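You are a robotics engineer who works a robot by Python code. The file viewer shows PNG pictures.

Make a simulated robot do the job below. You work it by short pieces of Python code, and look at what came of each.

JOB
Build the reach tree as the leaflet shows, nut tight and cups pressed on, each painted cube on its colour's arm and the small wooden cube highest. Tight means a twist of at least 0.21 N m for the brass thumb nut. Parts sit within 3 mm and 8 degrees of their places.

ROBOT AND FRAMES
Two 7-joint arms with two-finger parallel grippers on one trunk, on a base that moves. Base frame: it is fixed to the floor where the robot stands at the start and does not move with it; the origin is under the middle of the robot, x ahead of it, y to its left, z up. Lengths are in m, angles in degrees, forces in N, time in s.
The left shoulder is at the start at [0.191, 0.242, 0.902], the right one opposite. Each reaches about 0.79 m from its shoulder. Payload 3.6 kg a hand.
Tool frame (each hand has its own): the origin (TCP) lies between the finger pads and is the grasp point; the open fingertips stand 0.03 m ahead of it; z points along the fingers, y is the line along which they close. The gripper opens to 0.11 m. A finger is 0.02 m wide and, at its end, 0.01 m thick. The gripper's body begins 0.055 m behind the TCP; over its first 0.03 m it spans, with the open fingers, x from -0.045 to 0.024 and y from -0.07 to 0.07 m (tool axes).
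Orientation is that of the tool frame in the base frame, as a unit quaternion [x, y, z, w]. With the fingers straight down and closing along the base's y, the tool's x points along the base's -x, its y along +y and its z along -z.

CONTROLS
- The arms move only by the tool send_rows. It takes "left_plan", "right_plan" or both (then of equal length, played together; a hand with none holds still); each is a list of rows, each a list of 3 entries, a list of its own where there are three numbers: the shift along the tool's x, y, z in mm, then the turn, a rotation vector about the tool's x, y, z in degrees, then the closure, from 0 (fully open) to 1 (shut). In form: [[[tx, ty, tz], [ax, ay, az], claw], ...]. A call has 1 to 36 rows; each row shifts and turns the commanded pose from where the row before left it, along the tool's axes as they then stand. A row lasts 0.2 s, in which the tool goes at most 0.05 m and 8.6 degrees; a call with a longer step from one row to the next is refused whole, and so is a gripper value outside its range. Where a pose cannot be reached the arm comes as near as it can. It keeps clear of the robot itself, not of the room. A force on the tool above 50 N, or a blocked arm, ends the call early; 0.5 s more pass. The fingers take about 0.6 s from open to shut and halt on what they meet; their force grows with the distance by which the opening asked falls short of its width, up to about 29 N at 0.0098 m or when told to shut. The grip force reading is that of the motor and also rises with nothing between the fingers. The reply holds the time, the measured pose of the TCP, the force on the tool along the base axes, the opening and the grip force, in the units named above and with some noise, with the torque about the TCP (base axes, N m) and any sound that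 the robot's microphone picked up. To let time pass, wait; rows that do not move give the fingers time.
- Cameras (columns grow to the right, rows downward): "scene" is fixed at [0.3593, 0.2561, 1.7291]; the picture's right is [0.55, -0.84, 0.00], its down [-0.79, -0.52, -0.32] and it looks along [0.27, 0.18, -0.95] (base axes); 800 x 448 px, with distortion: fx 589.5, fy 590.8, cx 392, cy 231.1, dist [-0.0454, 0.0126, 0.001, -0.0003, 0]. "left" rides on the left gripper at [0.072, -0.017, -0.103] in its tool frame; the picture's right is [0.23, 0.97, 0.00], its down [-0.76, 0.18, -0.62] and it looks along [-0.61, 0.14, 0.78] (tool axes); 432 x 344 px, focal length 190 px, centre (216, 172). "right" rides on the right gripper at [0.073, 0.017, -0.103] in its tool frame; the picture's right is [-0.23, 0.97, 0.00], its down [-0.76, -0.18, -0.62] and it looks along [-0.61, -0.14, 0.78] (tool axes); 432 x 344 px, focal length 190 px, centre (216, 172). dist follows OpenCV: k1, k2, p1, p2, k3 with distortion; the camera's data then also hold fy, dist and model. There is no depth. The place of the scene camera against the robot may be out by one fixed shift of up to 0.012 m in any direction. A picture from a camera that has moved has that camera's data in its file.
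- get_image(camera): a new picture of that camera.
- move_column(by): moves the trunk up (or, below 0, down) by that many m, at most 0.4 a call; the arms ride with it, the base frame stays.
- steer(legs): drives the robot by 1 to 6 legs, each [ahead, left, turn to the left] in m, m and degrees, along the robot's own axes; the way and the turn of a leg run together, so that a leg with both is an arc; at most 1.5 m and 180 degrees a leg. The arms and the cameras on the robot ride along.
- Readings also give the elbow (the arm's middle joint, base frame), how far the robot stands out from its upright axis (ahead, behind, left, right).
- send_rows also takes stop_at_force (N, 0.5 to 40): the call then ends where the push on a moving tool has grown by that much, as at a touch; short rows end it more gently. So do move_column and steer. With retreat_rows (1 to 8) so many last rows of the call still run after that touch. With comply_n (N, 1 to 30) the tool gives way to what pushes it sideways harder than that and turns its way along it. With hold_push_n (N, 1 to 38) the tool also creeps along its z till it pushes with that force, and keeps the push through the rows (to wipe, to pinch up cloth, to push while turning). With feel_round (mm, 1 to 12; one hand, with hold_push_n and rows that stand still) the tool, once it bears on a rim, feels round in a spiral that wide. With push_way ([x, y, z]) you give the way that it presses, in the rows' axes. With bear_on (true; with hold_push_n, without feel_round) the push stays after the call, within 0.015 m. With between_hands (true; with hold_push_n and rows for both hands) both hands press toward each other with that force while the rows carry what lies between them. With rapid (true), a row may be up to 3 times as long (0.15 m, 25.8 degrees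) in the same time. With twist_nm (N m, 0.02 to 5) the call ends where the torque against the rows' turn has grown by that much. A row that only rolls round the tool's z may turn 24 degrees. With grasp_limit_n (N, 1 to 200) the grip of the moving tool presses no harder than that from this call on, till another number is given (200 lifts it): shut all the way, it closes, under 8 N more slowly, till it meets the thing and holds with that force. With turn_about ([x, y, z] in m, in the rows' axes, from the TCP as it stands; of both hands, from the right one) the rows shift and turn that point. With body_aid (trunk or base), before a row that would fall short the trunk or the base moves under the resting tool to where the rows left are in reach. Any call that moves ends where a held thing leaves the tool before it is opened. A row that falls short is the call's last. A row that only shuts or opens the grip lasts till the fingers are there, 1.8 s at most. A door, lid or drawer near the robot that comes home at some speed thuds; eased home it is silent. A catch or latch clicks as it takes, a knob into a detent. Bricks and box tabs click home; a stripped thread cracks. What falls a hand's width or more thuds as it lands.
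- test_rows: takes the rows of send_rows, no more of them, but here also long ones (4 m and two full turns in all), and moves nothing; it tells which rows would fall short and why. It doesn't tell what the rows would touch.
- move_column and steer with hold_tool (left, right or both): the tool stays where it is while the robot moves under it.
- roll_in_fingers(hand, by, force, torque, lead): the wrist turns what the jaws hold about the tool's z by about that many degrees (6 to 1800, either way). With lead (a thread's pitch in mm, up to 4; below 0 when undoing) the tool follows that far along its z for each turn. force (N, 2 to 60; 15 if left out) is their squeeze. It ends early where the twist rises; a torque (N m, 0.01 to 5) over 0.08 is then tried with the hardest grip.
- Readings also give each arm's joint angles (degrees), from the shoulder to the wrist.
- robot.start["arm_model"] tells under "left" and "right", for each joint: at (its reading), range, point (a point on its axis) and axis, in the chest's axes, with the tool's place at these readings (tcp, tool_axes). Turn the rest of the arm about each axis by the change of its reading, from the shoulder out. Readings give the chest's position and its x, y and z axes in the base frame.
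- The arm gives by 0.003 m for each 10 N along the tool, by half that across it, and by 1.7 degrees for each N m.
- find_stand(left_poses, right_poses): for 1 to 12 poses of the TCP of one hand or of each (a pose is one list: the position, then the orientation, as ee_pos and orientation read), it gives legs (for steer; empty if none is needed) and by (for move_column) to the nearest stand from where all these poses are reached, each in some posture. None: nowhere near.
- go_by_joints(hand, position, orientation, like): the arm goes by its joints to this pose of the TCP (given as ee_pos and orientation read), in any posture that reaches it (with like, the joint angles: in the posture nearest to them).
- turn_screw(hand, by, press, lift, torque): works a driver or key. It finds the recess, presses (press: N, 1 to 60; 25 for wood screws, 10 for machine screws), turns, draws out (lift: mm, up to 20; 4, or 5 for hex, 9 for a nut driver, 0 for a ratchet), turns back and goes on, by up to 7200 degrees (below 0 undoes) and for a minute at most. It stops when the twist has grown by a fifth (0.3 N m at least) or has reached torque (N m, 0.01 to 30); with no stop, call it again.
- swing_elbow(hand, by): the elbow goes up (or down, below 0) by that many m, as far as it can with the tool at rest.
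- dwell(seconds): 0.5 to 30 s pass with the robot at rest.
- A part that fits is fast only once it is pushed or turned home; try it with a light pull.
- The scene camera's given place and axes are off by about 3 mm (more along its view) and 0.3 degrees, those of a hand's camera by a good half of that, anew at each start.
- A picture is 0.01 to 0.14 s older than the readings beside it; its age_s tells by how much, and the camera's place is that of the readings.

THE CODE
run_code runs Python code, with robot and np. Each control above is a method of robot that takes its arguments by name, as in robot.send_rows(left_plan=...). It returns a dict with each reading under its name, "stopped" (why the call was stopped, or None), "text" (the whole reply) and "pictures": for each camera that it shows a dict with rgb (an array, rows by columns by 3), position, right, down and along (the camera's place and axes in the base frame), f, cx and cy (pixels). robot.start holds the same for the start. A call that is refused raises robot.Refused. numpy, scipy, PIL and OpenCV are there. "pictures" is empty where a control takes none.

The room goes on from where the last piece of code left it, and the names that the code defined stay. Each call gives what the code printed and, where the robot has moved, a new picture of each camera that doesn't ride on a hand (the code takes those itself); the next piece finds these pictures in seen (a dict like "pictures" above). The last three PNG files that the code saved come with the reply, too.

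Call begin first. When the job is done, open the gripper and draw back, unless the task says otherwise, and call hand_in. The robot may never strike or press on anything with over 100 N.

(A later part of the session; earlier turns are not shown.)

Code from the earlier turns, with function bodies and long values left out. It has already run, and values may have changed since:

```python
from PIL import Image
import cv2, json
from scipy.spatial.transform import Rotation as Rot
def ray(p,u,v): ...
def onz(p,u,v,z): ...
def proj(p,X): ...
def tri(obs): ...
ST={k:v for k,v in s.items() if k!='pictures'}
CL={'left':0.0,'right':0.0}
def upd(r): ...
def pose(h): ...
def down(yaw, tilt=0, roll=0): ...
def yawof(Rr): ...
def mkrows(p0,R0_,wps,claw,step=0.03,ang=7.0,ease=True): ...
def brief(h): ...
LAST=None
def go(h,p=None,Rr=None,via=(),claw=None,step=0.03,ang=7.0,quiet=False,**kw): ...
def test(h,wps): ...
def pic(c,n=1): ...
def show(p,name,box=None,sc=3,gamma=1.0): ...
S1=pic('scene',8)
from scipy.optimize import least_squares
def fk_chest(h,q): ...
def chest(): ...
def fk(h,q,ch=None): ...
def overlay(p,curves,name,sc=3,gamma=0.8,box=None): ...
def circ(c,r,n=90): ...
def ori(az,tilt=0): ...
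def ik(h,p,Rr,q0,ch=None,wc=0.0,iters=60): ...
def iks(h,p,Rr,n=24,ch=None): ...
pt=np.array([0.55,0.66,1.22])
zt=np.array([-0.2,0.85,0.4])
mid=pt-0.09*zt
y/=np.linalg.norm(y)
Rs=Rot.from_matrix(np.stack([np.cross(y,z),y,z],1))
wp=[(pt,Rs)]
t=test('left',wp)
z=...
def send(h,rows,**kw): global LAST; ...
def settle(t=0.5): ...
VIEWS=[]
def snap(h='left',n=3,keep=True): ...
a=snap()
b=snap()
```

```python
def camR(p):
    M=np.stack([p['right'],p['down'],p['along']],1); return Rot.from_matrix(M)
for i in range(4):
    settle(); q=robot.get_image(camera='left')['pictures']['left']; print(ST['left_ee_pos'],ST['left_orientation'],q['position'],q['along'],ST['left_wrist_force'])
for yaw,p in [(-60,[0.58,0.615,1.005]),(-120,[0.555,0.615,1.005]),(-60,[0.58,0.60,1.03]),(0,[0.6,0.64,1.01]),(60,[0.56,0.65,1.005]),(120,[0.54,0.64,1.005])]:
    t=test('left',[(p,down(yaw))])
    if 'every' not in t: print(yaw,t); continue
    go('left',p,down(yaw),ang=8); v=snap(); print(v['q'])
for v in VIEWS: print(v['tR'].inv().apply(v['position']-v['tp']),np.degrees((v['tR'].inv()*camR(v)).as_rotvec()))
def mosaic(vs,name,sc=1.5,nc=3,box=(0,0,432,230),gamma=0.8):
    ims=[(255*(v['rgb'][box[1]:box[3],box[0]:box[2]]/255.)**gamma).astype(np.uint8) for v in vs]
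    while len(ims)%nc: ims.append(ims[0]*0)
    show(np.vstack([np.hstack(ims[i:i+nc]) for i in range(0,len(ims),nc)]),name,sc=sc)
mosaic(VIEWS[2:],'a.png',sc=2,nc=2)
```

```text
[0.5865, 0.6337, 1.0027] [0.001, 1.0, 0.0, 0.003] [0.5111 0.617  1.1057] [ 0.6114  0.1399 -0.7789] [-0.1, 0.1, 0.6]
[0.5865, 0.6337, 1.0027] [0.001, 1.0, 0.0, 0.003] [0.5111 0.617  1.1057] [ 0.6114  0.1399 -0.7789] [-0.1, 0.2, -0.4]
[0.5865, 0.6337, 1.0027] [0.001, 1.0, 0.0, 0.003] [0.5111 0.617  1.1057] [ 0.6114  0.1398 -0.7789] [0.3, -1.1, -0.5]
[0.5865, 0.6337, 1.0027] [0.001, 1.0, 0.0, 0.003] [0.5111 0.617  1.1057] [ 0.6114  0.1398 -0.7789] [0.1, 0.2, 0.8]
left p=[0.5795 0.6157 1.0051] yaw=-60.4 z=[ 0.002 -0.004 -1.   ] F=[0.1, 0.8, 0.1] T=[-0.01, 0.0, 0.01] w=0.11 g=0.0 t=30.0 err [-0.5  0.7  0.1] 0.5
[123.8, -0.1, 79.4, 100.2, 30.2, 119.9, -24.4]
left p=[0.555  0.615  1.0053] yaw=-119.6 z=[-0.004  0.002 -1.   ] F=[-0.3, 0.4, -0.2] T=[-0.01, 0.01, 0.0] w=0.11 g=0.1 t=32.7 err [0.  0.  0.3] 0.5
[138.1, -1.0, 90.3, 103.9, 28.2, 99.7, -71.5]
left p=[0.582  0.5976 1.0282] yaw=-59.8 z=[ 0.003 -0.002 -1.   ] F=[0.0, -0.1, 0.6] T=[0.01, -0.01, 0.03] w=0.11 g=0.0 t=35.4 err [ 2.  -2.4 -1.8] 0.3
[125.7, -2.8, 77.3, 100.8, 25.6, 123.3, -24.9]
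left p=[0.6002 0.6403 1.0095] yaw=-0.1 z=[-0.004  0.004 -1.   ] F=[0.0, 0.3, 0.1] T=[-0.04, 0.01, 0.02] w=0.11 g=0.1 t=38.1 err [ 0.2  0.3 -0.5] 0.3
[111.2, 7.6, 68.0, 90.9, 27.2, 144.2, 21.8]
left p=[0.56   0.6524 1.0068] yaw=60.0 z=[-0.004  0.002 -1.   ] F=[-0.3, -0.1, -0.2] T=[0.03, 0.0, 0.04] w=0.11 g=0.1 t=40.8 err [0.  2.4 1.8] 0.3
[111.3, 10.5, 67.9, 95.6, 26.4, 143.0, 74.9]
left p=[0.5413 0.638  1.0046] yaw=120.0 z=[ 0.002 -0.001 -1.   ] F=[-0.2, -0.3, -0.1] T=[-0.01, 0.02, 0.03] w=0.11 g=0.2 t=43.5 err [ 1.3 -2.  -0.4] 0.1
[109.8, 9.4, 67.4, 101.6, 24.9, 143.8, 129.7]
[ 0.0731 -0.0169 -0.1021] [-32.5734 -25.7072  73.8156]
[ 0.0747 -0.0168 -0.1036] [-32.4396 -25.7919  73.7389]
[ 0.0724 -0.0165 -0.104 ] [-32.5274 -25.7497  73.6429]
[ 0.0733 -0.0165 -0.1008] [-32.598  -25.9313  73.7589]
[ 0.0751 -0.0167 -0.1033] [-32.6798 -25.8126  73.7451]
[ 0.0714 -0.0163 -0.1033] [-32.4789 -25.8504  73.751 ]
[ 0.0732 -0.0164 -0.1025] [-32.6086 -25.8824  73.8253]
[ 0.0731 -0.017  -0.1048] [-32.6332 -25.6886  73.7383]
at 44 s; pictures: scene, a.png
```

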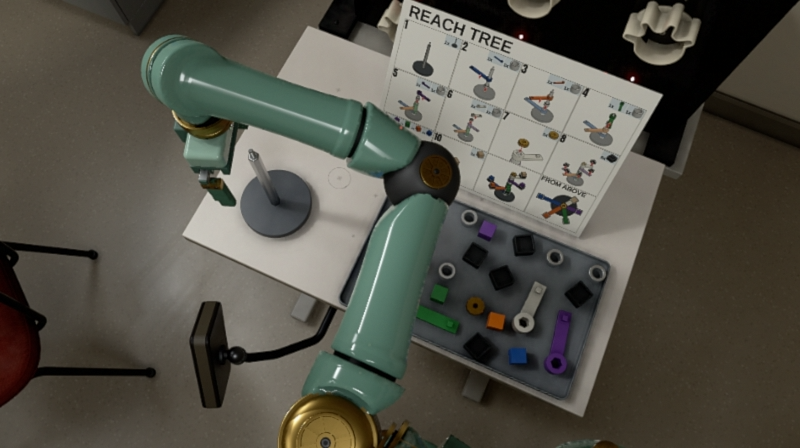

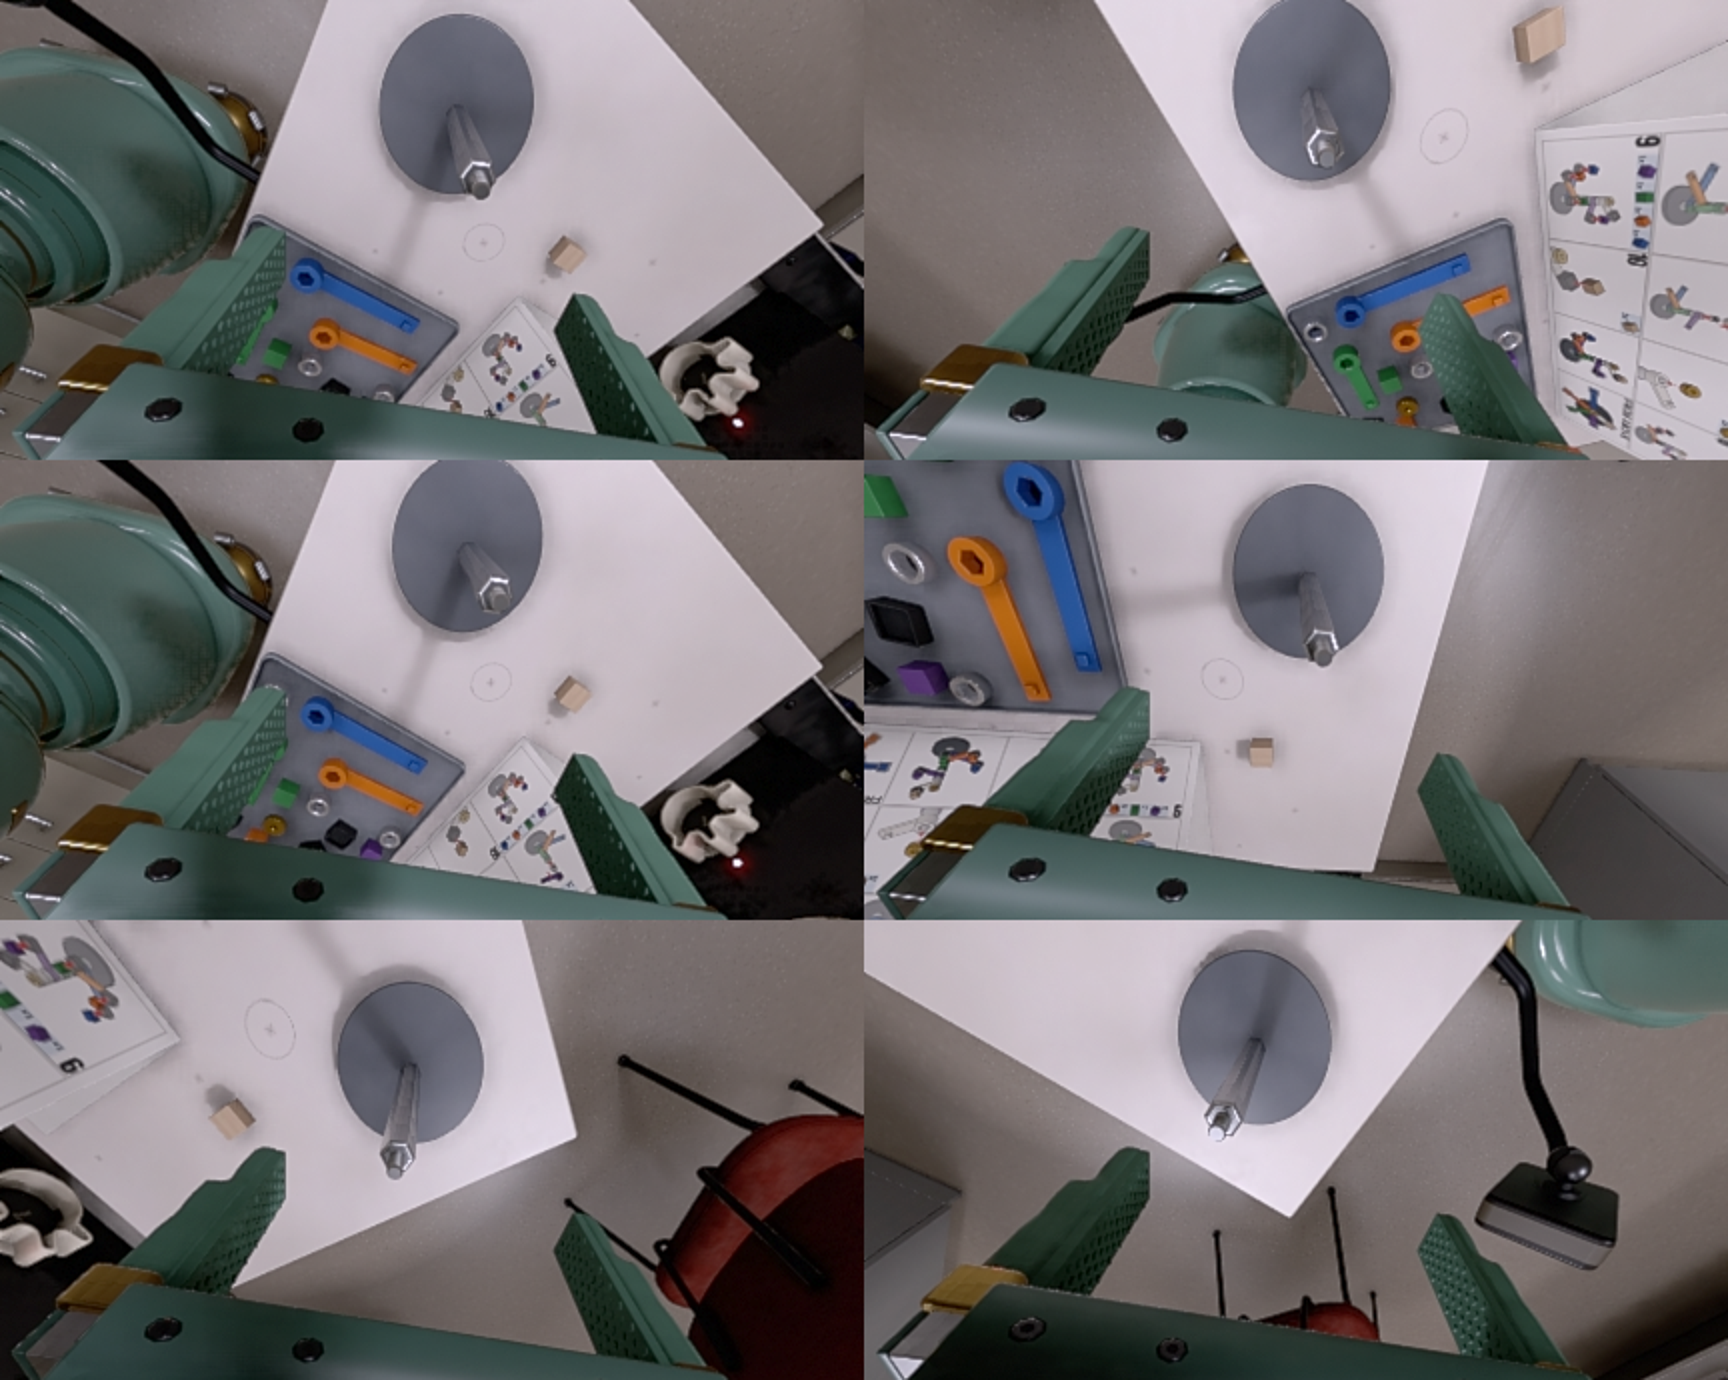

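```python
from scipy.ndimage import map_coordinates, gaussian_filter
def lin(p): return (p['rgb'].astype(float)/255.)
def samp(img,uv):
    sh=uv.shape[:-1];uv=uv.reshape(-1,2)
    return np.stack([map_coordinates(img[...,c],[uv[:,1],uv[:,0]],order=1,mode='nearest') for c in range(img.shape[2])],-1).reshape(*sh,-1)
def edges(p,X,N,rng=3.0,fn=None,sign=0,thr=0.03):
    # X model points, N outward directions (3D). returns found edge pixels, normals, ok
    img=lin(p); img=fn(img)[...,None] if fn else img
    uv=proj(p,X); T=np.cross([0,0,1],N) if np.ndim(N)==2 else N[1]
    if np.ndim(N)==3: N=N[0]
    t=proj(p,X+T*1e-4)-uv; n=np.stack([t[:,1],-t[:,0]],1); n/=np.linalg.norm(n,axis=1)[:,None]
    n*=np.sign(np.sum(n*(proj(p,X+N*1e-4)-uv),1))[:,None]
    ss=np.arange(-rng-1,rng+1.01,0.125)
    pr=samp(img,uv[:,None,:]+ss[None,:,None]*n[:,None,:])
    g=pr[:,12:]-pr[:,:-12]; sm=ss[6:-6]
    g=np.linalg.norm(g,axis=2) if not sign else sign*g.mean(2)
    k=g.argmax(1); gm=g.max(1)
    w=np.clip(g-0.6*gm[:,None],0,None)*(np.abs(sm[None]-sm[k][:,None])<1.3)
    off=(w*sm).sum(1)/(w.sum(1)+1e-12)
    ok=(gm>thr)&(k>1)&(k<len(sm)-2)&(uv[:,0]>3)&(uv[:,1]>3)&(uv[:,0]<img.shape[1]-4)&(uv[:,1]<img.shape[0]-4)
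    return uv+off[:,None]*n,n,ok
def circN(n): 
    t=np.linspace(0,2*np.pi,n,endpoint=False);return np.stack([np.cos(t),np.sin(t),0*t],1)
Nn=circN(120)
for v in VIEWS:
    x=np.array([0.567,0.641,0.064])
    for rng in(6,3,2):
        E,n,ok=edges(v,np.r_[x[:2],0.744]+x[2]*Nn,Nn,rng,sign=1,thr=0.12)
        sol=least_squares(lambda x:np.sum((proj(v,np.r_[x[:2],0.744]+x[2]*Nn)-E)*n,1)[ok],x,loss='cauchy',f_scale=0.2,x_scale=1e-3);x=sol.x
    d=v['tR'].apply([0.0733,-0.0166,-0.103])+v['tp']-v['position']
    print(np.round(x*1000,2),'with TCP:',np.round((x[:2]+d[:2])*1000,2),round(d[2]*1000,1),ok.sum(),np.median(np.abs(sol.fun)).round(2),round(yawof(v['tR'])))
```

```text
[576.49 646.05  63.85] with TCP: [576.26 646.36] 0.9 117 0.08 0
[574.8  645.78  63.45] with TCP: [576.25 645.93] -0.5 113 0.07 0
[576.47 647.63  63.61] with TCP: [575.99 648.36] -1.0 115 0.09 -60
[574.53 649.13  63.4 ] with TCP: [574.47 649.22] 2.2 100 0.06 -120
[575.66 648.25  63.61] with TCP: [576.66 646.71] -0.3 100 0.1 -60
[577.53 646.29  63.56] with TCP: [575.67 645.97] -0.3 115 0.07 0
[577.32 647.83  63.74] with TCP: [577.41 647.62] 0.5 113 0.1 60
[578.06 648.04  63.71] with TCP: [577.8  647.66] -1.8 107 0.11 120
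at 44 s; pictures: none, as the robot has not moved
```

```python
def crop(p,X,half=20,sc=10,curves=(),gamma=0.8):
    u,v=np.round(proj(p,X)[0]).astype(int)
    q=dict(p); pad=100
    q['rgb']=np.pad(p['rgb'],((pad,pad),(pad,pad),(0,0))); q['cx']=p['cx']+pad;q['cy']=p['cy']+pad
    return overlay(q,curves,None,sc,gamma,(u-half+pad,v-half+pad,u+half+pad,v+half+pad)),(u-half,v-half)
def tile(ims,name,nc=4):
    ims=list(ims)
    while len(ims)%nc: ims.append(ims[0]*0)
    Image.fromarray(np.vstack([np.hstack(ims[i:i+nc]) for i in range(0,len(ims),nc)])).save(name)
cs=[crop(v,[0.576,0.647,0.95]) for v in VIEWS]
print([c[1] for c in cs]); tile([c[0] for c in cs],'a.png')
```

```text
[(np.int64(217), np.int64(77)), (np.int64(213), np.int64(102)), (np.int64(218), np.int64(77)), (np.int64(212), np.int64(63)), (np.int64(229), np.int64(54)), (np.int64(209), np.int64(79)), (np.int64(176), np.int64(106)), (np.int64(157), np.int64(88))]
at 44 s; pictures: a.png
```

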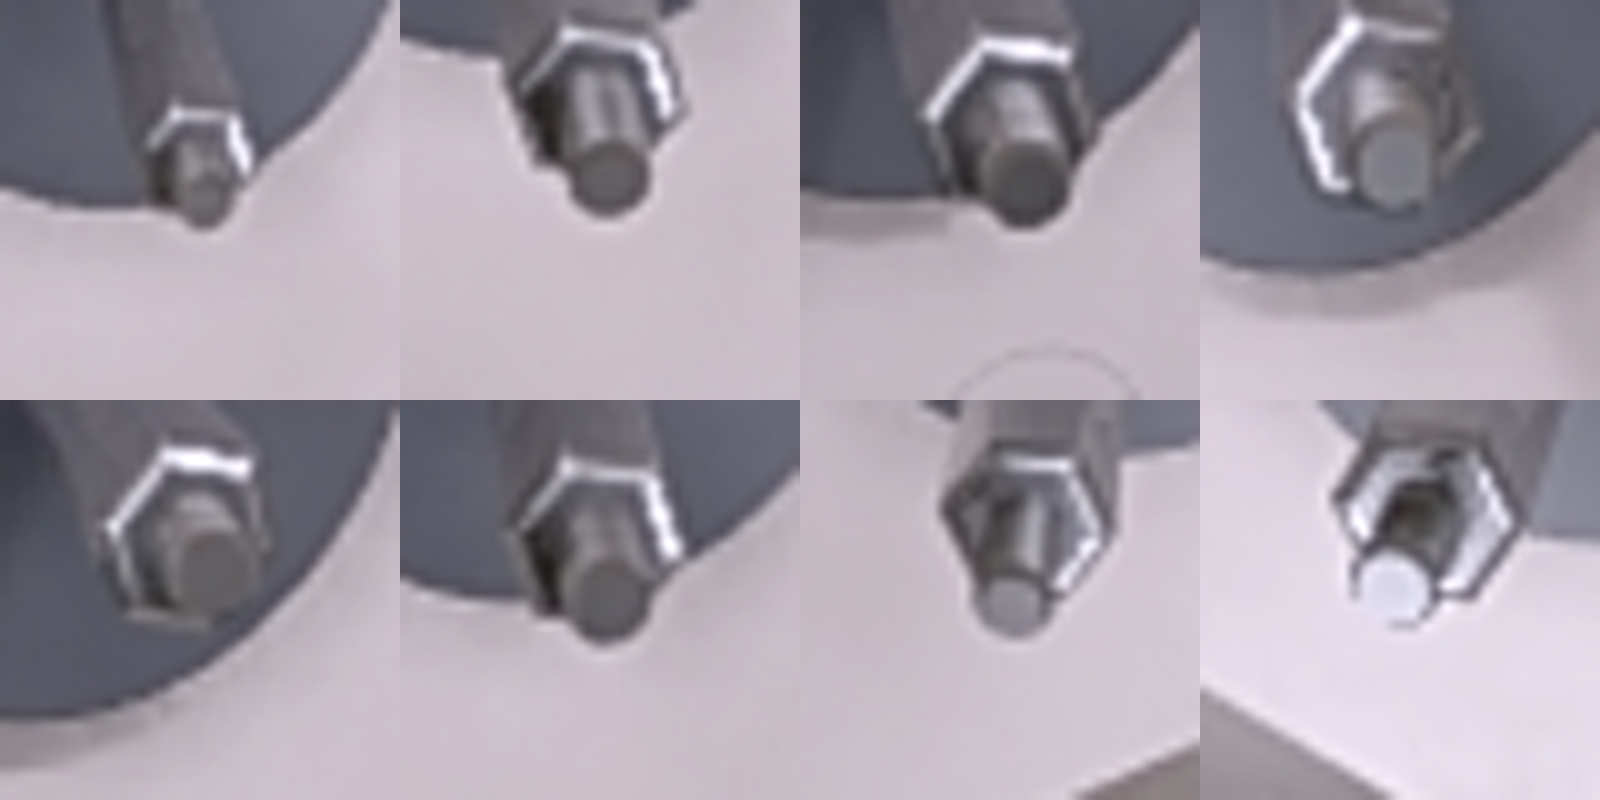

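```python
offs=[np.array(c[1],float) for c in cs]
px=lambda i,x,y: offs[i]+(np.array([x,y])+0.5)/10-0.5
stud={i:px(i,*xy) for i,xy in enumerate([(205,197),(209,182),(227,187),(194,163),(215,173),(209,203),(212,204),(194,190)])}
hexv={2:[(187,45),(268,52),(130,120)],3:[(152,22),(102,103),(132,187),(237,38),(277,132)],4:[(170,58),(248,68),(110,128),(133,212)],1:[(170,37),(245,45),(272,115),(123,88)],5:[(168,67),(247,75),(277,155),(120,125)],6:[(268,67),(300,133),(262,192),(195,62),(155,110)],7:[(278,52),(315,125),(270,197),(185,42),(143,102)]}
hexv={i:np.array([px(i,*xy) for xy in l]) for i,l in hexv.items()}
def dark(p,X,r=5):
    u,v=proj(p,X)[0]
    if not(8<u<424 and 8<v<190):return None
    g=lin(p).mean(2);d=gaussian_filter(g,3)-gaussian_filter(g,0.9)
    u,v=int(round(u)),int(round(v));w=d[v-r:v+r+1,u-r:u+r+1];j,i=np.unravel_index(w.argmax(),w.shape);u+=i-r;v+=j-r
    if d[v,u]>0.06 or g[v-4:v+5,u-4:u+5].min()<0.45:return None
    f=lambda a,b,c:0.5*(a-c)/(a-2*b+c)
    return np.array([u+f(*d[v,u-1:u+2]),v+f(*d[v-1:v+2,u])])
dots=[onz(VIEWS[1],x/3-.33,y/3-.33,0.733) for x,y in[(546,351),(416,195),(435,340),(652,541)]]
dobs={(i,j):dark(v,X,3) for i,v in enumerate(VIEWS) for j,X in enumerate(dots)};dobs={k:o for k,o in dobs.items() if o is not None};print(len(dobs))
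disc=[]
for v in VIEWS:
    x=np.array([0.576,0.647,0.0636])
    for rng in(4,2):
        E,n,ok=edges(v,np.r_[x[:2],0.744]+x[2]*Nn,Nn,rng,sign=1,thr=0.12)
        x=least_squares(lambda x:np.sum((proj(v,np.r_[x[:2],0.744]+x[2]*Nn)-E)*n,1)[ok],x,loss='cauchy',f_scale=0.2,x_scale=1e-3).x
    disc.append((E,n,ok))
def adj(v,he,dv=np.zeros(6)):
    q=dict(v);Rc=camR(v)
    q['position']=v['position']+Rc.apply(he[:3])+dv[:3]
    M=(Rot.from_rotvec(dv[3:])*Rc*Rot.from_rotvec(he[3:6])).as_matrix()
    q['right'],q['down'],q['along']=M.T;return q
def hexpts(c,r,a): 
    t=a+np.arange(6)*np.pi/3;return np.array(c)+r*np.stack([np.cos(t),np.sin(t),0*t],1)
def res(x):
    he=x[:6];X,Y,zb,Rb_,zs_,zh,rh,ah,zt=x[6:15];D=x[15:23].reshape(4,2);DV=x[23:].reshape(-1,6);o=[he[:3]/0.002,he[3:]/0.003]
    for i,v in enumerate(VIEWS[:8]):
        q=adj(v,he,DV[i]);o+=[DV[i,:3]/0.001,DV[i,3:]/0.002]
        E,n,ok=disc[i];o.append(np.sum((proj(q,np.array([X,Y,zb])+Rb_*Nn)-E)*n,1)[ok]/0.6)
        o.append((proj(q,[X,Y,zs_])[0]-stud[i])/0.25)
        if i in hexv:
            hp=proj(q,hexpts([X,Y,zh],rh,ah));d=hexv[i][:,None]-hp[None];k=np.linalg.norm(d,axis=2).argmin(1);o.append(d[np.arange(len(k)),k].ravel()/0.4)
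        for j in range(4):
            if (i,j) in dobs:o.append((proj(q,[*D[j],zt])[0]-dobs[i,j])/0.2)
    return np.concatenate(o)
x0=np.r_[np.zeros(6),0.576,0.647,0.744,0.0636,0.955,0.943,0.0075,0.7,0.733,np.array(dots)[:,:2].ravel(),np.zeros(48)]
sol=least_squares(res,x0,loss='soft_l1',x_scale=1e-3);x=sol.x
sd=np.sqrt(np.diag(np.linalg.inv(sol.jac.T@sol.jac)))
print('he',x[:6]*1000,sd[:6]*1000);print(x[6:15],np.degrees(x[13]),sd[6:15]*1000,sol.cost)
for i,v in enumerate(VIEWS):
    d=v['tR'].apply([0.0733,-0.0166,-0.103])+v['tp']-v['position']
    print(np.round(x[23+6*i:29+6*i]*1000,1),np.round(d*1000,1))
```

```text
20
he [-0.6769 -0.0084 -0.0048  1.0821  4.1619  3.124 ] [0.5316 1.4287 1.656  1.6559 3.5749 4.3684]
[0.5766 0.6485 0.7372 0.0648 0.944  0.9262 0.0075 0.6168 0.7218] 35.33937013715576 [ 0.5383  0.5489  5.3206  0.8175  3.116   3.2787  0.1351 13.928   5.602 ] 76.28868814926102
[ 0.3  0.6  0.1 -0.9  0.6 -0.4] [-0.2  0.3  0.9]
[ 0.3  0.3  0.2  1.8 -2.4 -0.2] [ 1.5  0.1 -0.5]
[-1.4 -0.1 -0.2  0.4  0.1  0.1] [-0.5  0.7 -1. ]
[ 0.5 -0.1  1.   0.6 -0.6 -0.1] [-0.1  0.1  2.2]
[-0.  -0.9  0.  -0.3  1.3  0.5] [ 1.  -1.5 -0.3]
[-0.7  0.3  0.2  0.5  1.3  0.3] [-1.9 -0.3 -0.3]
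[ 0.4 -0.3 -0.6 -0.3  0.9 -0.2] [ 0.1 -0.2  0.5]
[ 0.1  0.1 -0.7  1.5  1.6 -0. ] [-0.3 -0.4 -1.8]
at 44 s; pictures: none, as the robot has not moved
```

```python
CMD={h:pose(h) for h in('left','right')}
def integ(p,Rr,rows):
    for t,a,c in rows:
        p=p+Rr.apply(np.array(t)/1000);Rr=Rr*Rot.from_rotvec(np.radians(a))
    return p,Rr
def send(h,rows,**kw):
    global LAST
    for i in range(0,len(rows),36):
        r=upd(robot.send_rows(**{h+'_plan':rows[i:i+36]},**kw)); LAST=r
        extra=[l for l in r['text'].split('\n') if 'joints allow' not in l and not any(l.startswith(k) for k in ('t:','left_','right_','trunk travel','robot x','stands out','chest '))]
        if r['stopped'] or extra: print('  >>',r['stopped'],extra)
        CMD[h]=integ(*CMD[h],rows[i:i+36])
        if r['stopped'] or 'hold_push_n' in kw or 'comply_n' in kw or np.linalg.norm(CMD[h][0]-pose(h)[0])>0.008:
            if not r['stopped']:print('  resync',np.round((pose(h)[0]-CMD[h][0])*1000,1))
            CMD[h]=pose(h)
        if r['stopped']: break
    CL[h]=rows[-1][2]
    return r
def go(h,p=None,Rr=None,via=(),claw=None,step=0.03,ang=7.5,quiet=False,**kw):
    p0,R0_=CMD[h]
    if p is None:p=p0
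    if Rr is None:Rr=R0_
    rows=mkrows(p0,R0_,list(via)+[(p,Rr)],CL[h] if claw is None else claw,step,ang)
    r=send(h,rows,**kw)
    if not quiet:
        p1,R1=pose(h); print(brief(h),'err',np.round((p1-p)*1000,1),np.round(np.degrees((R1*Rr.inv()).as_rotvec()),1),'el',np.round(ST[h+'_elbow'],2))
    return r
def rel(h,d,**kw): return go(h,CMD[h][0]+np.array(d),**kw)
def grip(h,c,n=1,**kw):
    r=send(h,[[[0,0,0],[0,0,0],float(c)]]*n,**kw); print('grip',ST[h+'_gripper_width'],ST[h+'_finger_force'],ST[h+'_wrist_force']); return r
def wid(w): return 1-w/0.11
_snap=snap
def snap(h='left',n=3,keep=True):
    p=_snap(h,n,keep);p['cp'],p['cR']=CMD[h];return p
go('left',[0.56,0.6,1.04],down(60)); snap()
go('left',[0.62,0.52,1.04],down(0)); snap()
go('left',[0.62,0.52,0.92],down(0)); snap()
go('left',[0.63,0.52,0.82],down(0)); snap()
grip('left',1); c0=snap()
go('left',[0.63,0.52,0.785],down(0)); snap()
show(c0,'a.png')
```

```text
left p=[0.5588 0.6017 1.0415] yaw=60.0 z=[ 0.  0. -1.] F=[-1.0, 0.5, 0.4] T=[0.0, 0.01, 0.02] w=0.11 g=0.1 t=46.1 err [-1.2  1.7  1.5] [0. 0. 0.] el [0.61 0.32 1.17]
left p=[0.6198 0.5206 1.0414] yaw=0.1 z=[-0.     0.002 -1.   ] F=[0.0, -0.3, -0.9] T=[-0.01, 0.0, -0.01] w=0.11 g=0.0 t=48.8 err [-0.2  0.6  1.4] [0.1 0.  0.1] el [0.58 0.24 1.2 ]
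left p=[0.6178 0.5198 0.9218] yaw=0.5 z=[ 0.  0. -1.] F=[-0.4, 0.2, 0.1] T=[0.01, 0.0, -0.03] w=0.11 g=0.1 t=50.8 err [-2.2 -0.2  1.8] [0.  0.  0.5] el [0.62 0.23 1.13]
left p=[0.6291 0.519  0.8218] yaw=0.5 z=[-0.002 -0.    -1.   ] F=[0.1, -0.2, -0.2] T=[-0.02, 0.02, -0.03] w=0.11 g=0.1 t=52.7 err [-0.9 -1.   1.8] [0.  0.1 0.5] el [0.62 0.24 1.06]
grip 0.0 23.2 [-1.0, 0.1, 0.2]
left p=[0.63   0.52   0.7874] yaw=0.5 z=[-0.002 -0.    -1.   ] F=[-0.2, 0.4, -0.2] T=[0.03, -0.01, 0.0] w=0.0 g=22.4 t=56.0 err [0.  0.  2.4] [0.  0.1 0.5] el [0.62 0.23 1.03]
at 56 s; pictures: scene, a.png
```

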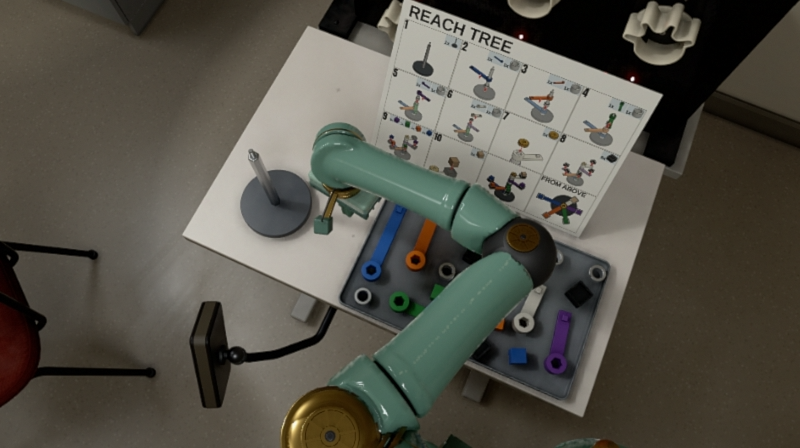

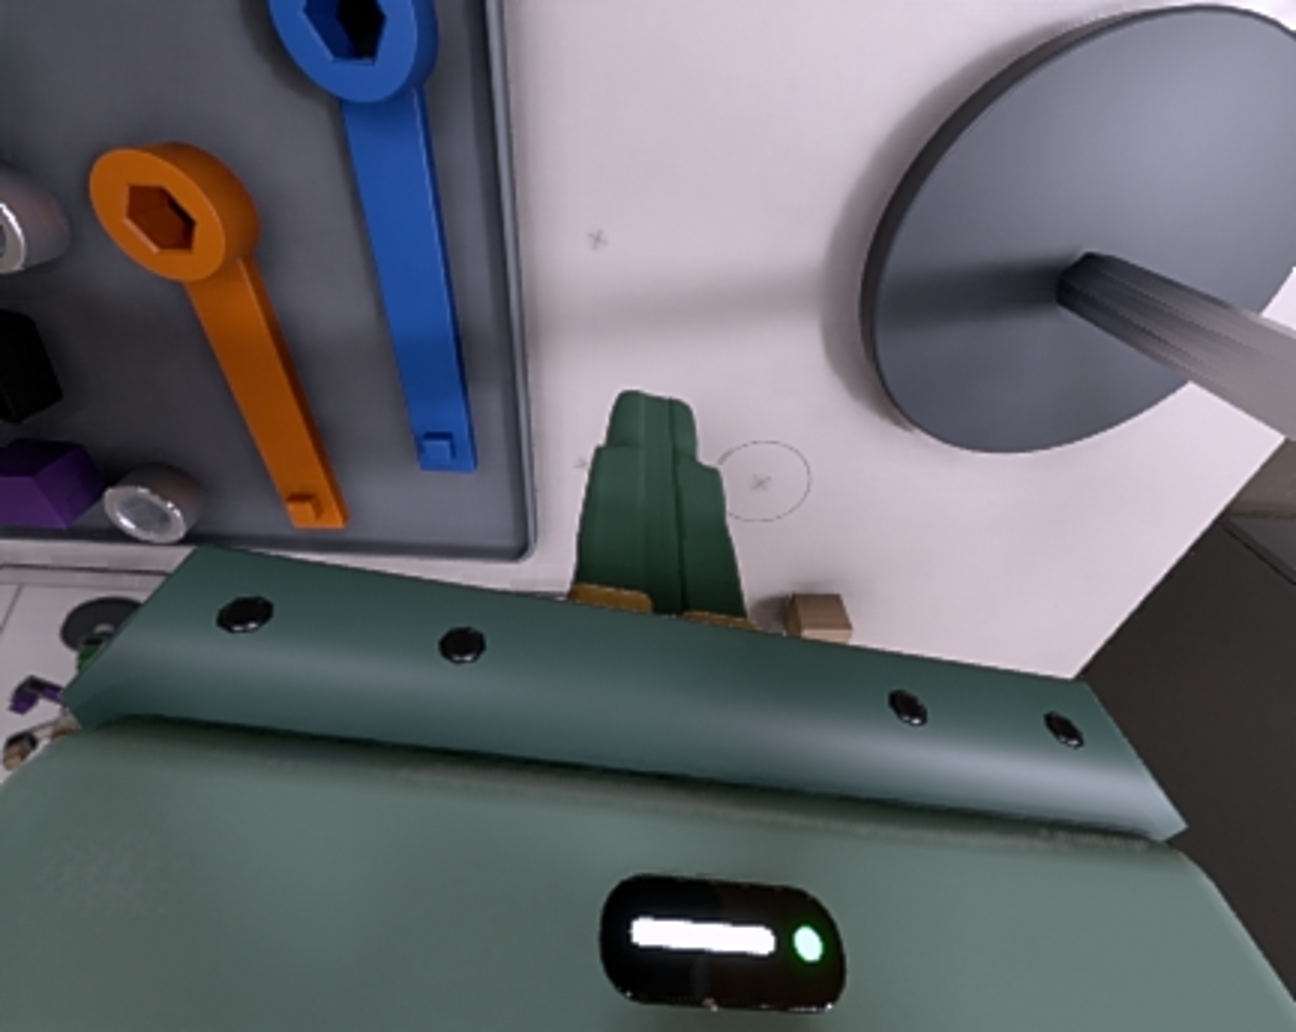

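```python
go('left',[0.63,0.52,0.74],down(0),step=0.002,stop_at_force=2.5)
settle(1.0);print(brief('left'))
v=snap();print(v['position']-v['tR'].apply([0.0733,-0.0166,-0.103]))
rel('left',[0,0,0.003]);v=snap();print(brief('left'),v['position']-v['tR'].apply([0.0733,-0.0166,-0.103]))
go('left',[0.63,0.52,0.86],down(0))
grip('left',0)
print(test('left',[([0.6,0.40,0.86],down(0)),([0.62,0.3,0.86],down(0)),([0.62,0.15,0.86],down(0)),([0.72,0.15,0.88],down(0))]))
```

```text
>> stopped in row 21 (left hand): the force on the tool changed by as much as was asked; the commanded pose now lies on the row's line, as far along as the tool got ["stopped in row 21 (left hand): the force on the tool changed by as much as was asked; the commanded pose now lies on the row's line, as far along as the tool got"]
left p=[0.63   0.5203 0.7495] yaw=0.5 z=[-0.002 -0.    -1.   ] F=[-0.7, -0.1, 2.2] T=[-0.04, -0.01, 0.0] w=0.0 g=22.9 t=61.2 err [0.  0.3 9.5] [0.  0.1 0.5] el [0.62 0.24 1.  ]
left p=[0.63   0.5203 0.7495] yaw=0.5 z=[-0.002 -0.    -1.   ] F=[-0.6, 0.0, 1.2] T=[0.02, 0.01, -0.01] w=0.0 g=22.7 t=62.2
[0.6311 0.5214 0.7497]
left p=[0.6303 0.5199 0.7515] yaw=0.5 z=[-0.002 -0.    -1.   ] F=[0.4, -0.5, 0.0] T=[0.01, 0.01, 0.06] w=0.0 g=22.7 t=63.1 err [ 0.3 -0.4 -1. ] [0. 0. 0.] el [0.62 0.24 1.01]
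left p=[0.6304 0.52   0.7515] yaw=0.5 z=[-0.002 -0.    -1.   ] F=[1.3, 0.1, 0.3] T=[-0.02, -0.03, 0.01] w=0.0 g=22.3 t=63.6 [0.6322 0.521  0.7529]
left p=[0.6311 0.5211 0.8606] yaw=-0.1 z=[ 0.     0.002 -1.   ] F=[-0.3, 0.5, 0.2] T=[0.01, 0.01, -0.02] w=0.0 g=22.6 t=65.2 err [1.1 1.1 0.6] [ 0.1  0.  -0.1] el [0.62 0.24 1.09]
grip 0.11 0.1 [-0.3, -0.4, 0.3]
left hand would fall short: row 2, 3, 4 (row 2: joint 2, 3 at its end (1 is at the shoulder); short by 0.082 m and 0.0 degrees; another posture of the arm reaches the last pose; with body_aid the robot looks for a place from which the rows are in reach)
at 66 s; pictures: scene
```

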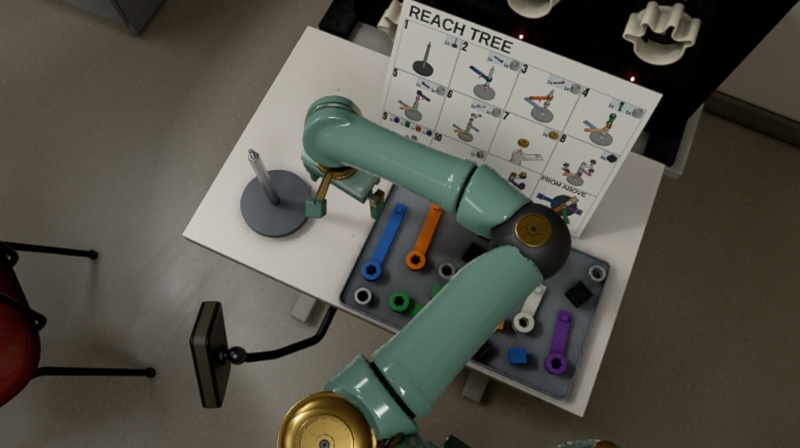

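```python
go('left',[0.61,0.45,0.88],down(0)); snap()
go('left',[0.62,0.48,1.02],down(0)); snap()
CH={}
def column(by,**kw):
    r=upd(robot.move_column(by=by,**kw))
    for h in('left','right'): CMD[h]=pose(h)
    print('column',r['stopped'],ST['trunk travel left (down, up)'],ST['chest position'],ST['chest axes'][0]);print(brief('left'));print(brief('right'))
    CH[round(-ST['trunk travel left (down, up)'][0],3)]=chest()
CH[round(-ST['trunk travel left (down, up)'][0],3)]=chest()
column(0.1);column(0.1);column(0.1)
print(CH.keys())
```

```text
left p=[0.6089 0.4496 0.879 ] yaw=-0.2 z=[ 0.008  0.002 -1.   ] F=[-0.3, 0.2, -0.6] T=[-0.02, -0.02, 0.01] w=0.11 g=0.1 t=67.7 err [-1.1 -0.4 -1. ] [ 0.1 -0.5 -0.2] el [0.57 0.2  1.21]
left p=[0.6187 0.4808 1.0208] yaw=-0.3 z=[ 0.008 -0.002 -1.   ] F=[0.2, -0.1, 0.4] T=[-0.04, 0.0, 0.0] w=0.11 g=0.1 t=69.7 err [-1.3  0.8  0.8] [-0.1 -0.5 -0.3] el [0.52 0.22 1.28]
column None [-0.276, 0.487] [0.2628, 0.0609, 1.1606] [0.9849, 0.0045, -0.1733]
left p=[0.6211 0.4805 1.1193] yaw=-0.2 z=[ 0.004 -0.002 -1.   ] F=[-0.5, 0.1, 0.0] T=[0.01, -0.01, -0.01] w=0.11 g=0.1 t=72.0
right p=[ 0.563  -0.1597  1.2492] yaw=-120.0 z=[ 0.001 -0.006 -1.   ] F=[0.4, -1.1, -1.1] T=[0.02, 0.02, -0.01] w=0.1101 g=0.0 t=72.0
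column None [-0.376, 0.387] [0.2318, 0.0598, 1.2627] [0.996, 0.0045, -0.0892]
left p=[0.6209 0.4799 1.2184] yaw=-0.3 z=[ 0.006 -0.002 -1.   ] F=[0.5, -0.3, -0.1] T=[0.0, 0.01, -0.03] w=0.11 g=0.1 t=73.8
right p=[ 0.5628 -0.1588  1.35  ] yaw=-120.0 z=[ 0.002 -0.003 -1.   ] F=[-0.4, -0.1, 0.4] T=[0.0, 0.01, 0.0] w=0.1101 g=0.1 t=73.8
column None [-0.476, 0.287] [0.2135, 0.0607, 1.3603] [0.9993, 0.0046, -0.0376]
left p=[0.6199 0.4805 1.3188] yaw=-0.3 z=[ 0.006 -0.002 -1.   ] F=[0.5, -0.2, -0.2] T=[0.03, -0.03, 0.01] w=0.11 g=0.1 t=75.6
right p=[ 0.5623 -0.1585  1.4492] yaw=-119.9 z=[-0.001 -0.005 -1.   ] F=[-0.1, 0.0, 0.5] T=[0.0, 0.01, -0.02] w=0.1101 g=0.1 t=75.6
dict_keys([0.176, 0.276, 0.376, 0.476])
at 76 s; pictures: scene
```

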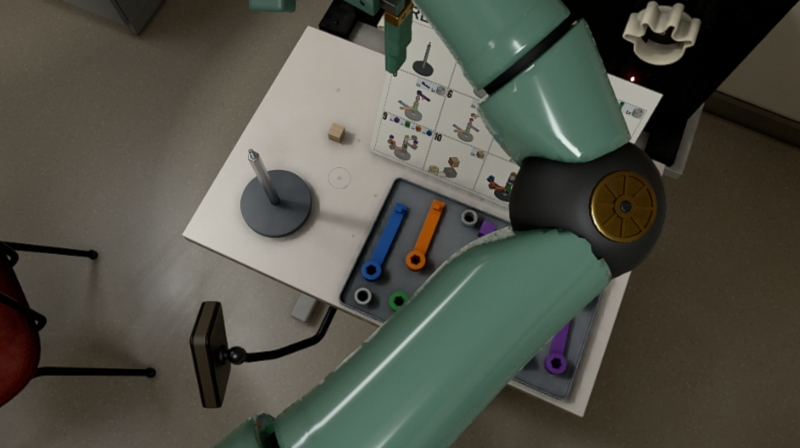

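```python
P=np.array([0.5766,0.6485])
cases=[('top t45 az50',[*P,0.97],ori(50,45)),('bot t45 az50',[*P,0.76],ori(50,45)),('top t45 az20',[*P,0.97],ori(20,45)),('top t45 az90',[*P,0.97],ori(90,45)),('spA t45 az20',[0.523,0.42,0.755],ori(20,45)),('blue t45 az10',[0.57,0.42,0.755],ori(10,45)),('orange t45 az10',[0.63,0.38,0.755],ori(10,45)),('green t45 az100',[0.55,0.36,0.755],ori(100,45)),('green t45 az-80',[0.55,0.36,0.755],ori(-80,45)),('purple v az180',[0.6,0.09,0.75],ori(180)),('spE v',[0.79,0.1,0.75],ori(180)),('post v az180',[*P,0.97],ori(180))]
for hgt in(0.276,0.376):
  print('=====',hgt)
  for name,p,Rr in cases:
    print(name)
    o=[o for o in iks('left',p,Rr,n=14,ch=CH[hgt]) if o[1][1]>15]
    for m,q,el in o[:4]: print('   ',round(m),np.round(q),np.round(el,2))
```

```text
===== 0.276
top t45 az50
    18 [  18.   22.   44.  126.   51. -128. -125.] [0.34 0.44 0.88]
    18 [ 12. 124. -42. 126.  47. -51. -47.] [0.3  0.57 1.32]
    10 [  5.  35.  40. 126. 154. 122. -14.] [0.28 0.5  0.91]
bot t45 az50
    40 [ 33.  85. -73. 104.  23. -61. -43.] [0.31 0.61 1.11]
    40 [  -8.   25.   27.  104.   23.  -70. -122.] [0.22 0.45 0.89]
top t45 az20
    23 [   3.   33.   53.  121.   80. -113. -147.] [0.27 0.49 0.91]
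    23 [  70.  116.  -82.  121. -134.   34.   42.] [0.18 0.59 1.22]
    18 [ -32.   52.   56.  121. -146.   79.   -4.] [0.18 0.56 1.02]
top t45 az90
    28 [  69.   90.  -69.  116.   90. -127.  -19.] [0.31 0.61 1.15]
    24 [  32.   16.   32.  116.   17. -140.  -94.] [0.41 0.4  0.89]
    22 [ -12.  121.  -11.  116. -142.   88.  109.] [0.36 0.57 1.29]
spA t45 az20
    13 [  44.   75. -101.  131.    5.  -87.  -36.] [0.33 0.6  1.06]
    13 [  3.  73. -56. 131.   3. -81. -50.] [0.28 0.59 1.04]
    13 [ -31.   23.    4.  131.    8.  -61. -122.] [0.11 0.42 0.92]
blue t45 az10
    18 [  50.   76. -101.  126.    2.  -69.  -50.] [0.34 0.6  1.07]
    18 [ -23.   33.    1.  126.   17.  -58. -126.] [0.16 0.47 0.92]
orange t45 az10
    24 [ 55.  65. -98. 120.  14. -73. -56.] [0.39 0.57 1.05]
    24 [  -8.   30.   -9.  120.   17.  -68. -123.] [0.22 0.45 0.89]
green t45 az100
    13 [  88.   30. -131.  107. -151.  117.  149.] [0.55 0.44 1.08]
green t45 az-80
    39 [  -7.   39.    5.  105. -125.   94. -108.] [0.24 0.5  0.92]
    39 [  6.  70. -33. 105. -84.  52. -98.] [0.3  0.59 1.03]
    35 [  71.   77. -112.  105.  -49.   32. -111.] [0.36 0.6  1.1 ]
purple v az180
spE v
post v az180
    32 [ 12. 108. -21.  93. 132. -85.  21.] [0.3  0.6  1.24]
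    29 [ -22.   84.   38.   93. -135.  118.  139.] [0.29 0.61 1.13]
    19 [ -7. 128. -27.  93. -60.  60. 146.] [0.36 0.56 1.32]
===== 0.376
top t45 az50
    30 [  -1.   25.   33.  114.   35.  -96. -124.] [0.25 0.45 0.98]
    30 [-16. 104. -22. 114.  39. -60. -45.] [0.3  0.61 1.31]
bot t45 az50
    47 [  45.   66. -100.   79.   15.  -52.  -33.] [0.34 0.58 1.14]
    47 [  -3.   24.   17.   79.    7.  -48. -122.] [0.24 0.43 0.98]
top t45 az20
    34 [ 37. 102. -74. 110.  22. -26. -81.] [0.23 0.61 1.3 ]
    25 [ -25.   47.   35.  110.   62.  -65. -147.] [0.17 0.54 1.08]
    11 [ -27.   48.   35.  110. -153.   63.   -0.] [0.17 0.55 1.08]
    9 [  95.  104. -120.  110. -155.   32.   55.] [0.2  0.61 1.25]
top t45 az90
    39 [  18.   16.   26.  103.   10. -119.  -88.] [0.34 0.4  0.98]
    26 [  96.   77. -121.  103.   77. -104.  -19.] [0.34 0.6  1.25]
    16 [ -50.  125.    5.  103. -142.   77.  124.] [0.41 0.56 1.34]
    14 [-52. 120.  11. 103.  80. -82. -14.] [0.4  0.57 1.32]
spA t45 az20
    37 [  5.  58. -62. 107.  -7. -68. -53.] [0.26 0.55 1.07]
    37 [ -25.   19.   -3.  107.   -5.  -44. -121.] [0.13 0.4  0.99]
blue t45 az10
    43 [ 13.  58. -64. 101.  -8. -53. -65.] [0.29 0.55 1.08]
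    43 [ -17.   30.  -10.  101.    4.  -41. -126.] [0.17 0.45 1.  ]
orange t45 az10
    49 [ 20.  49. -63.  95.   1. -55. -75.] [0.32 0.52 1.05]
    49 [  -4.   26.  -17.   95.    4.  -47. -123.] [0.23 0.43 0.98]
    42 [  50.   51. -105.   95.    3.  -61.  -47.] [0.4  0.53 1.1 ]
green t45 az100
    35 [  49.   29.  -94.   80.   84. -129.   31.] [0.45 0.43 1.05]
    15 [  69.   22. -129.   80. -149.  104.  146.] [0.51 0.4  1.11]
green t45 az-80
    58 [  14.   54.  -46.   79.  -83.   56. -114.] [0.3  0.54 1.07]
    40 [   1.   33.   -6.   79. -124.   86. -121.] [0.26 0.47 1.  ]
purple v az180
spE v
post v az180
    53 [  20.   79.  -21.   83.  111. -100.   28.] [0.29 0.61 1.2 ]
    28 [-38. 107.   8.  83. 128. -66.  13.] [0.33 0.6  1.31]
    27 [  17.   77.  -16.   83. -134.  103.  145.] [0.29 0.6  1.19]
    22 [-40. 125. -13.  83. -51.  47. 148.] [0.39 0.56 1.37]
at 76 s; pictures: none, as the robot has not moved
```

```python
column(-0.1)
def joints(h,p,Rr,like):
    q,e=ik(h,p,Rr,like,wc=0.0); print('ik',np.round(q),round(e,4))
    r=upd(robot.go_by_joints(hand=h,position=[float(x) for x in p],orientation=[float(x) for x in Rr.as_quat()],like=[float(x) for x in q]))
    CMD[h]=(np.array(p,float),Rr) if not r['stopped'] else pose(h)
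    print(r['stopped'],brief(h),ST[h+'_joint angles'],ST[h+'_elbow'],ST['chest position'])
joints('left',[0.66,0.52,1.16],ori(20,45),[40,85,-60,100,30,-60,-55])
v=snap();show(v,'a.png')
```

```text
column None [-0.376, 0.387] [0.2313, 0.0605, 1.2602] [0.996, 0.0046, -0.0889]
left p=[0.619  0.4801 1.221 ] yaw=-0.3 z=[ 0.002  0.002 -1.   ] F=[0.3, -0.3, 1.6] T=[0.0, 0.0, -0.01] w=0.11 g=0.2 t=77.3
right p=[ 0.5612 -0.1582  1.3507] yaw=-119.9 z=[ 0.003 -0.005 -1.   ] F=[-0.7, 0.0, -0.2] T=[-0.01, -0.03, -0.02] w=0.1101 g=0.0 t=77.3
ik [ 54.  88. -42. 124.  81. -85. -97.] 0.0
Traceback (most recent call last):
  File "code22", line 8, in <module>
    joints('left',[0.66,0.52,1.16],ori(20,45),[40,85,-60,100,30,-60,-55])
    ~~~~~~^^^^^^^^^^^^^^^^^^^^^^^^^^^^^^^^^^^^^^^^^^^^^^^^^^^^^^^^^^^^^^^
  File "code22", line 5, in joints
    r=upd(robot.go_by_joints(hand=h,position=[float(x) for x in p],orientation=[float(x) for x in Rr.as_quat()],like=[float(x) for x in q]))
          ~~~~~~~~~~~~~~~~~~^^^^^^^^^^^^^^^^^^^^^^^^^^^^^^^^^^^^^^^^^^^^^^^^^^^^^^^^^^^^^^^^^^^^^^^^^^^^^^^^^^^^^^^^^^^^^^^^^^^^^^^^^^^^^^^
Refused: it found no way there; nothing moved
at 77 s; pictures: scene
```

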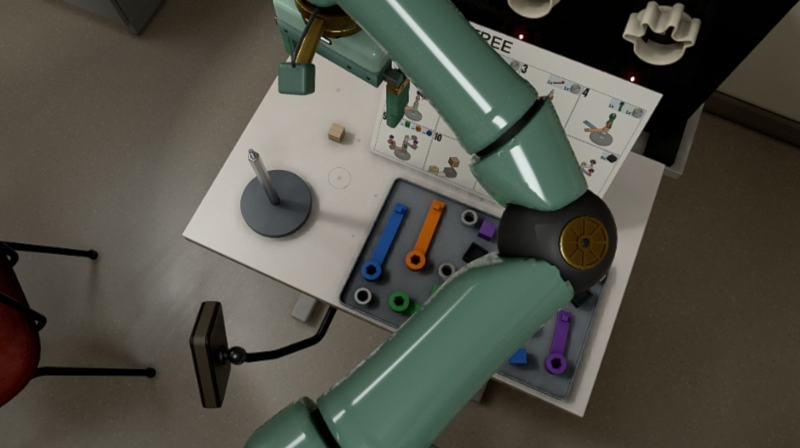

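```python
q0=np.array(ST['left_joint angles']);print(q0)
qa=np.array([95,30,50,70,20,90,0.]); qb=np.array([65,55,5,75,30,0,-30.]); qc=np.array([50,75,-45,95,40,-50,-70.])
q1,_=ik('left',[0.66,0.52,1.12],ori(20,45),[40,85,-60,100,30,-60,-55]);print(q1)
path=[q0,qa,qb,qc,q1]
for a,b in zip(path[:-1],path[1:]):
    for t in(0.25,0.5,0.75,1):
        p,Rr,pts,_=fk('left',a+(b-a)*t);print(np.round(p,2),np.round(Rr.apply([0,0,1]),2),'el',np.round(pts[3],2),'wr',np.round(pts[5],2))
    print()
```

```text
[ 99.3 -19.5  66.9  98.4  20.4 149.7  36.5]
[ 51.4228  89.1509 -46.8389 124.3242  71.9861 -77.7272 -94.6158]
[0.56 0.58 1.24] [-0.24  0.2  -0.95] el [0.56 0.29 1.29] wr [0.61 0.54 1.42]
[0.49 0.67 1.28] [-0.5   0.34 -0.8 ] el [0.56 0.36 1.29] wr [0.59 0.6  1.43]
[0.42 0.74 1.34] [-0.72  0.42 -0.55] el [0.54 0.42 1.28] wr [0.56 0.66 1.44]
[0.35 0.8  1.4 ] [-0.87  0.42 -0.24] el [0.51 0.48 1.28] wr [0.52 0.71 1.44]

[0.36 0.79 1.51] [-0.83  0.45  0.32] el [0.49 0.5  1.25] wr [0.52 0.71 1.45]
[0.44 0.76 1.6 ] [-0.5   0.38  0.78] el [0.47 0.52 1.23] wr [0.53 0.69 1.45]
[0.56 0.73 1.62] [0.03 0.29 0.96] el [0.44 0.54 1.21] wr [0.56 0.67 1.44]
[0.69 0.71 1.56] [0.55 0.26 0.79] el [0.42 0.56 1.2 ] wr [0.58 0.66 1.41]

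[0.76 0.66 1.49] [0.8  0.18 0.57] el [0.4  0.57 1.19] wr [0.61 0.62 1.38]
[0.81 0.62 1.39] [0.95 0.17 0.26] el [0.38 0.58 1.19] wr [0.63 0.59 1.34]
[0.82 0.61 1.26] [ 0.97  0.22 -0.08] el [0.36 0.59 1.2 ] wr [0.63 0.57 1.28]
[0.78 0.61 1.13] [ 0.86  0.33 -0.39] el [0.33 0.6  1.2 ] wr [0.62 0.55 1.21]

[0.76 0.59 1.13] [ 0.83  0.3  -0.46] el [0.32 0.6  1.22] wr [0.6  0.53 1.22]
[0.73 0.57 1.13] [ 0.79  0.28 -0.55] el [0.31 0.61 1.23] wr [0.58 0.51 1.24]
[0.7  0.54 1.13] [ 0.73  0.26 -0.63] el [0.29 0.61 1.24] wr [0.56 0.49 1.25]
[0.66 0.52 1.12] [ 0.66  0.24 -0.71] el [0.28 0.61 1.26] wr [0.53 0.47 1.25]
at 77 s; pictures: none, as the robot has not moved
```

```python
for q in [qa,(qa+qb)/2,qb,(qb+qc)/2+[0,0,0,0,0,-5,0],qc,q1]:
    p,Rr,_,_=fk('left',q)
    try: joints('left',p,Rr,q)
    except robot.Refused as e: print('refused',e);break
v=snap();show(v,'a.png')
```

```text
ik [95. 30. 50. 70. 20. 90.  0.] 0.0
None left p=[0.3501 0.7959 1.3987] yaw=-30.2 z=[-0.875  0.422 -0.236] F=[-0.8, 0.1, -0.6] T=[0.0, 0.01, 0.02] w=0.11 g=0.0 t=79.5 [110.9, 21.0, 70.3, 70.8, -7.0, 77.1, 22.7] [0.5175, 0.4406, 1.3539] [0.2311, 0.0608, 1.2671]
ik [ 80.  43.  27.  72.  25.  45. -15.] 0.0
refused it found no way there; nothing moved
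at 80 s; pictures: scene, a.png
```

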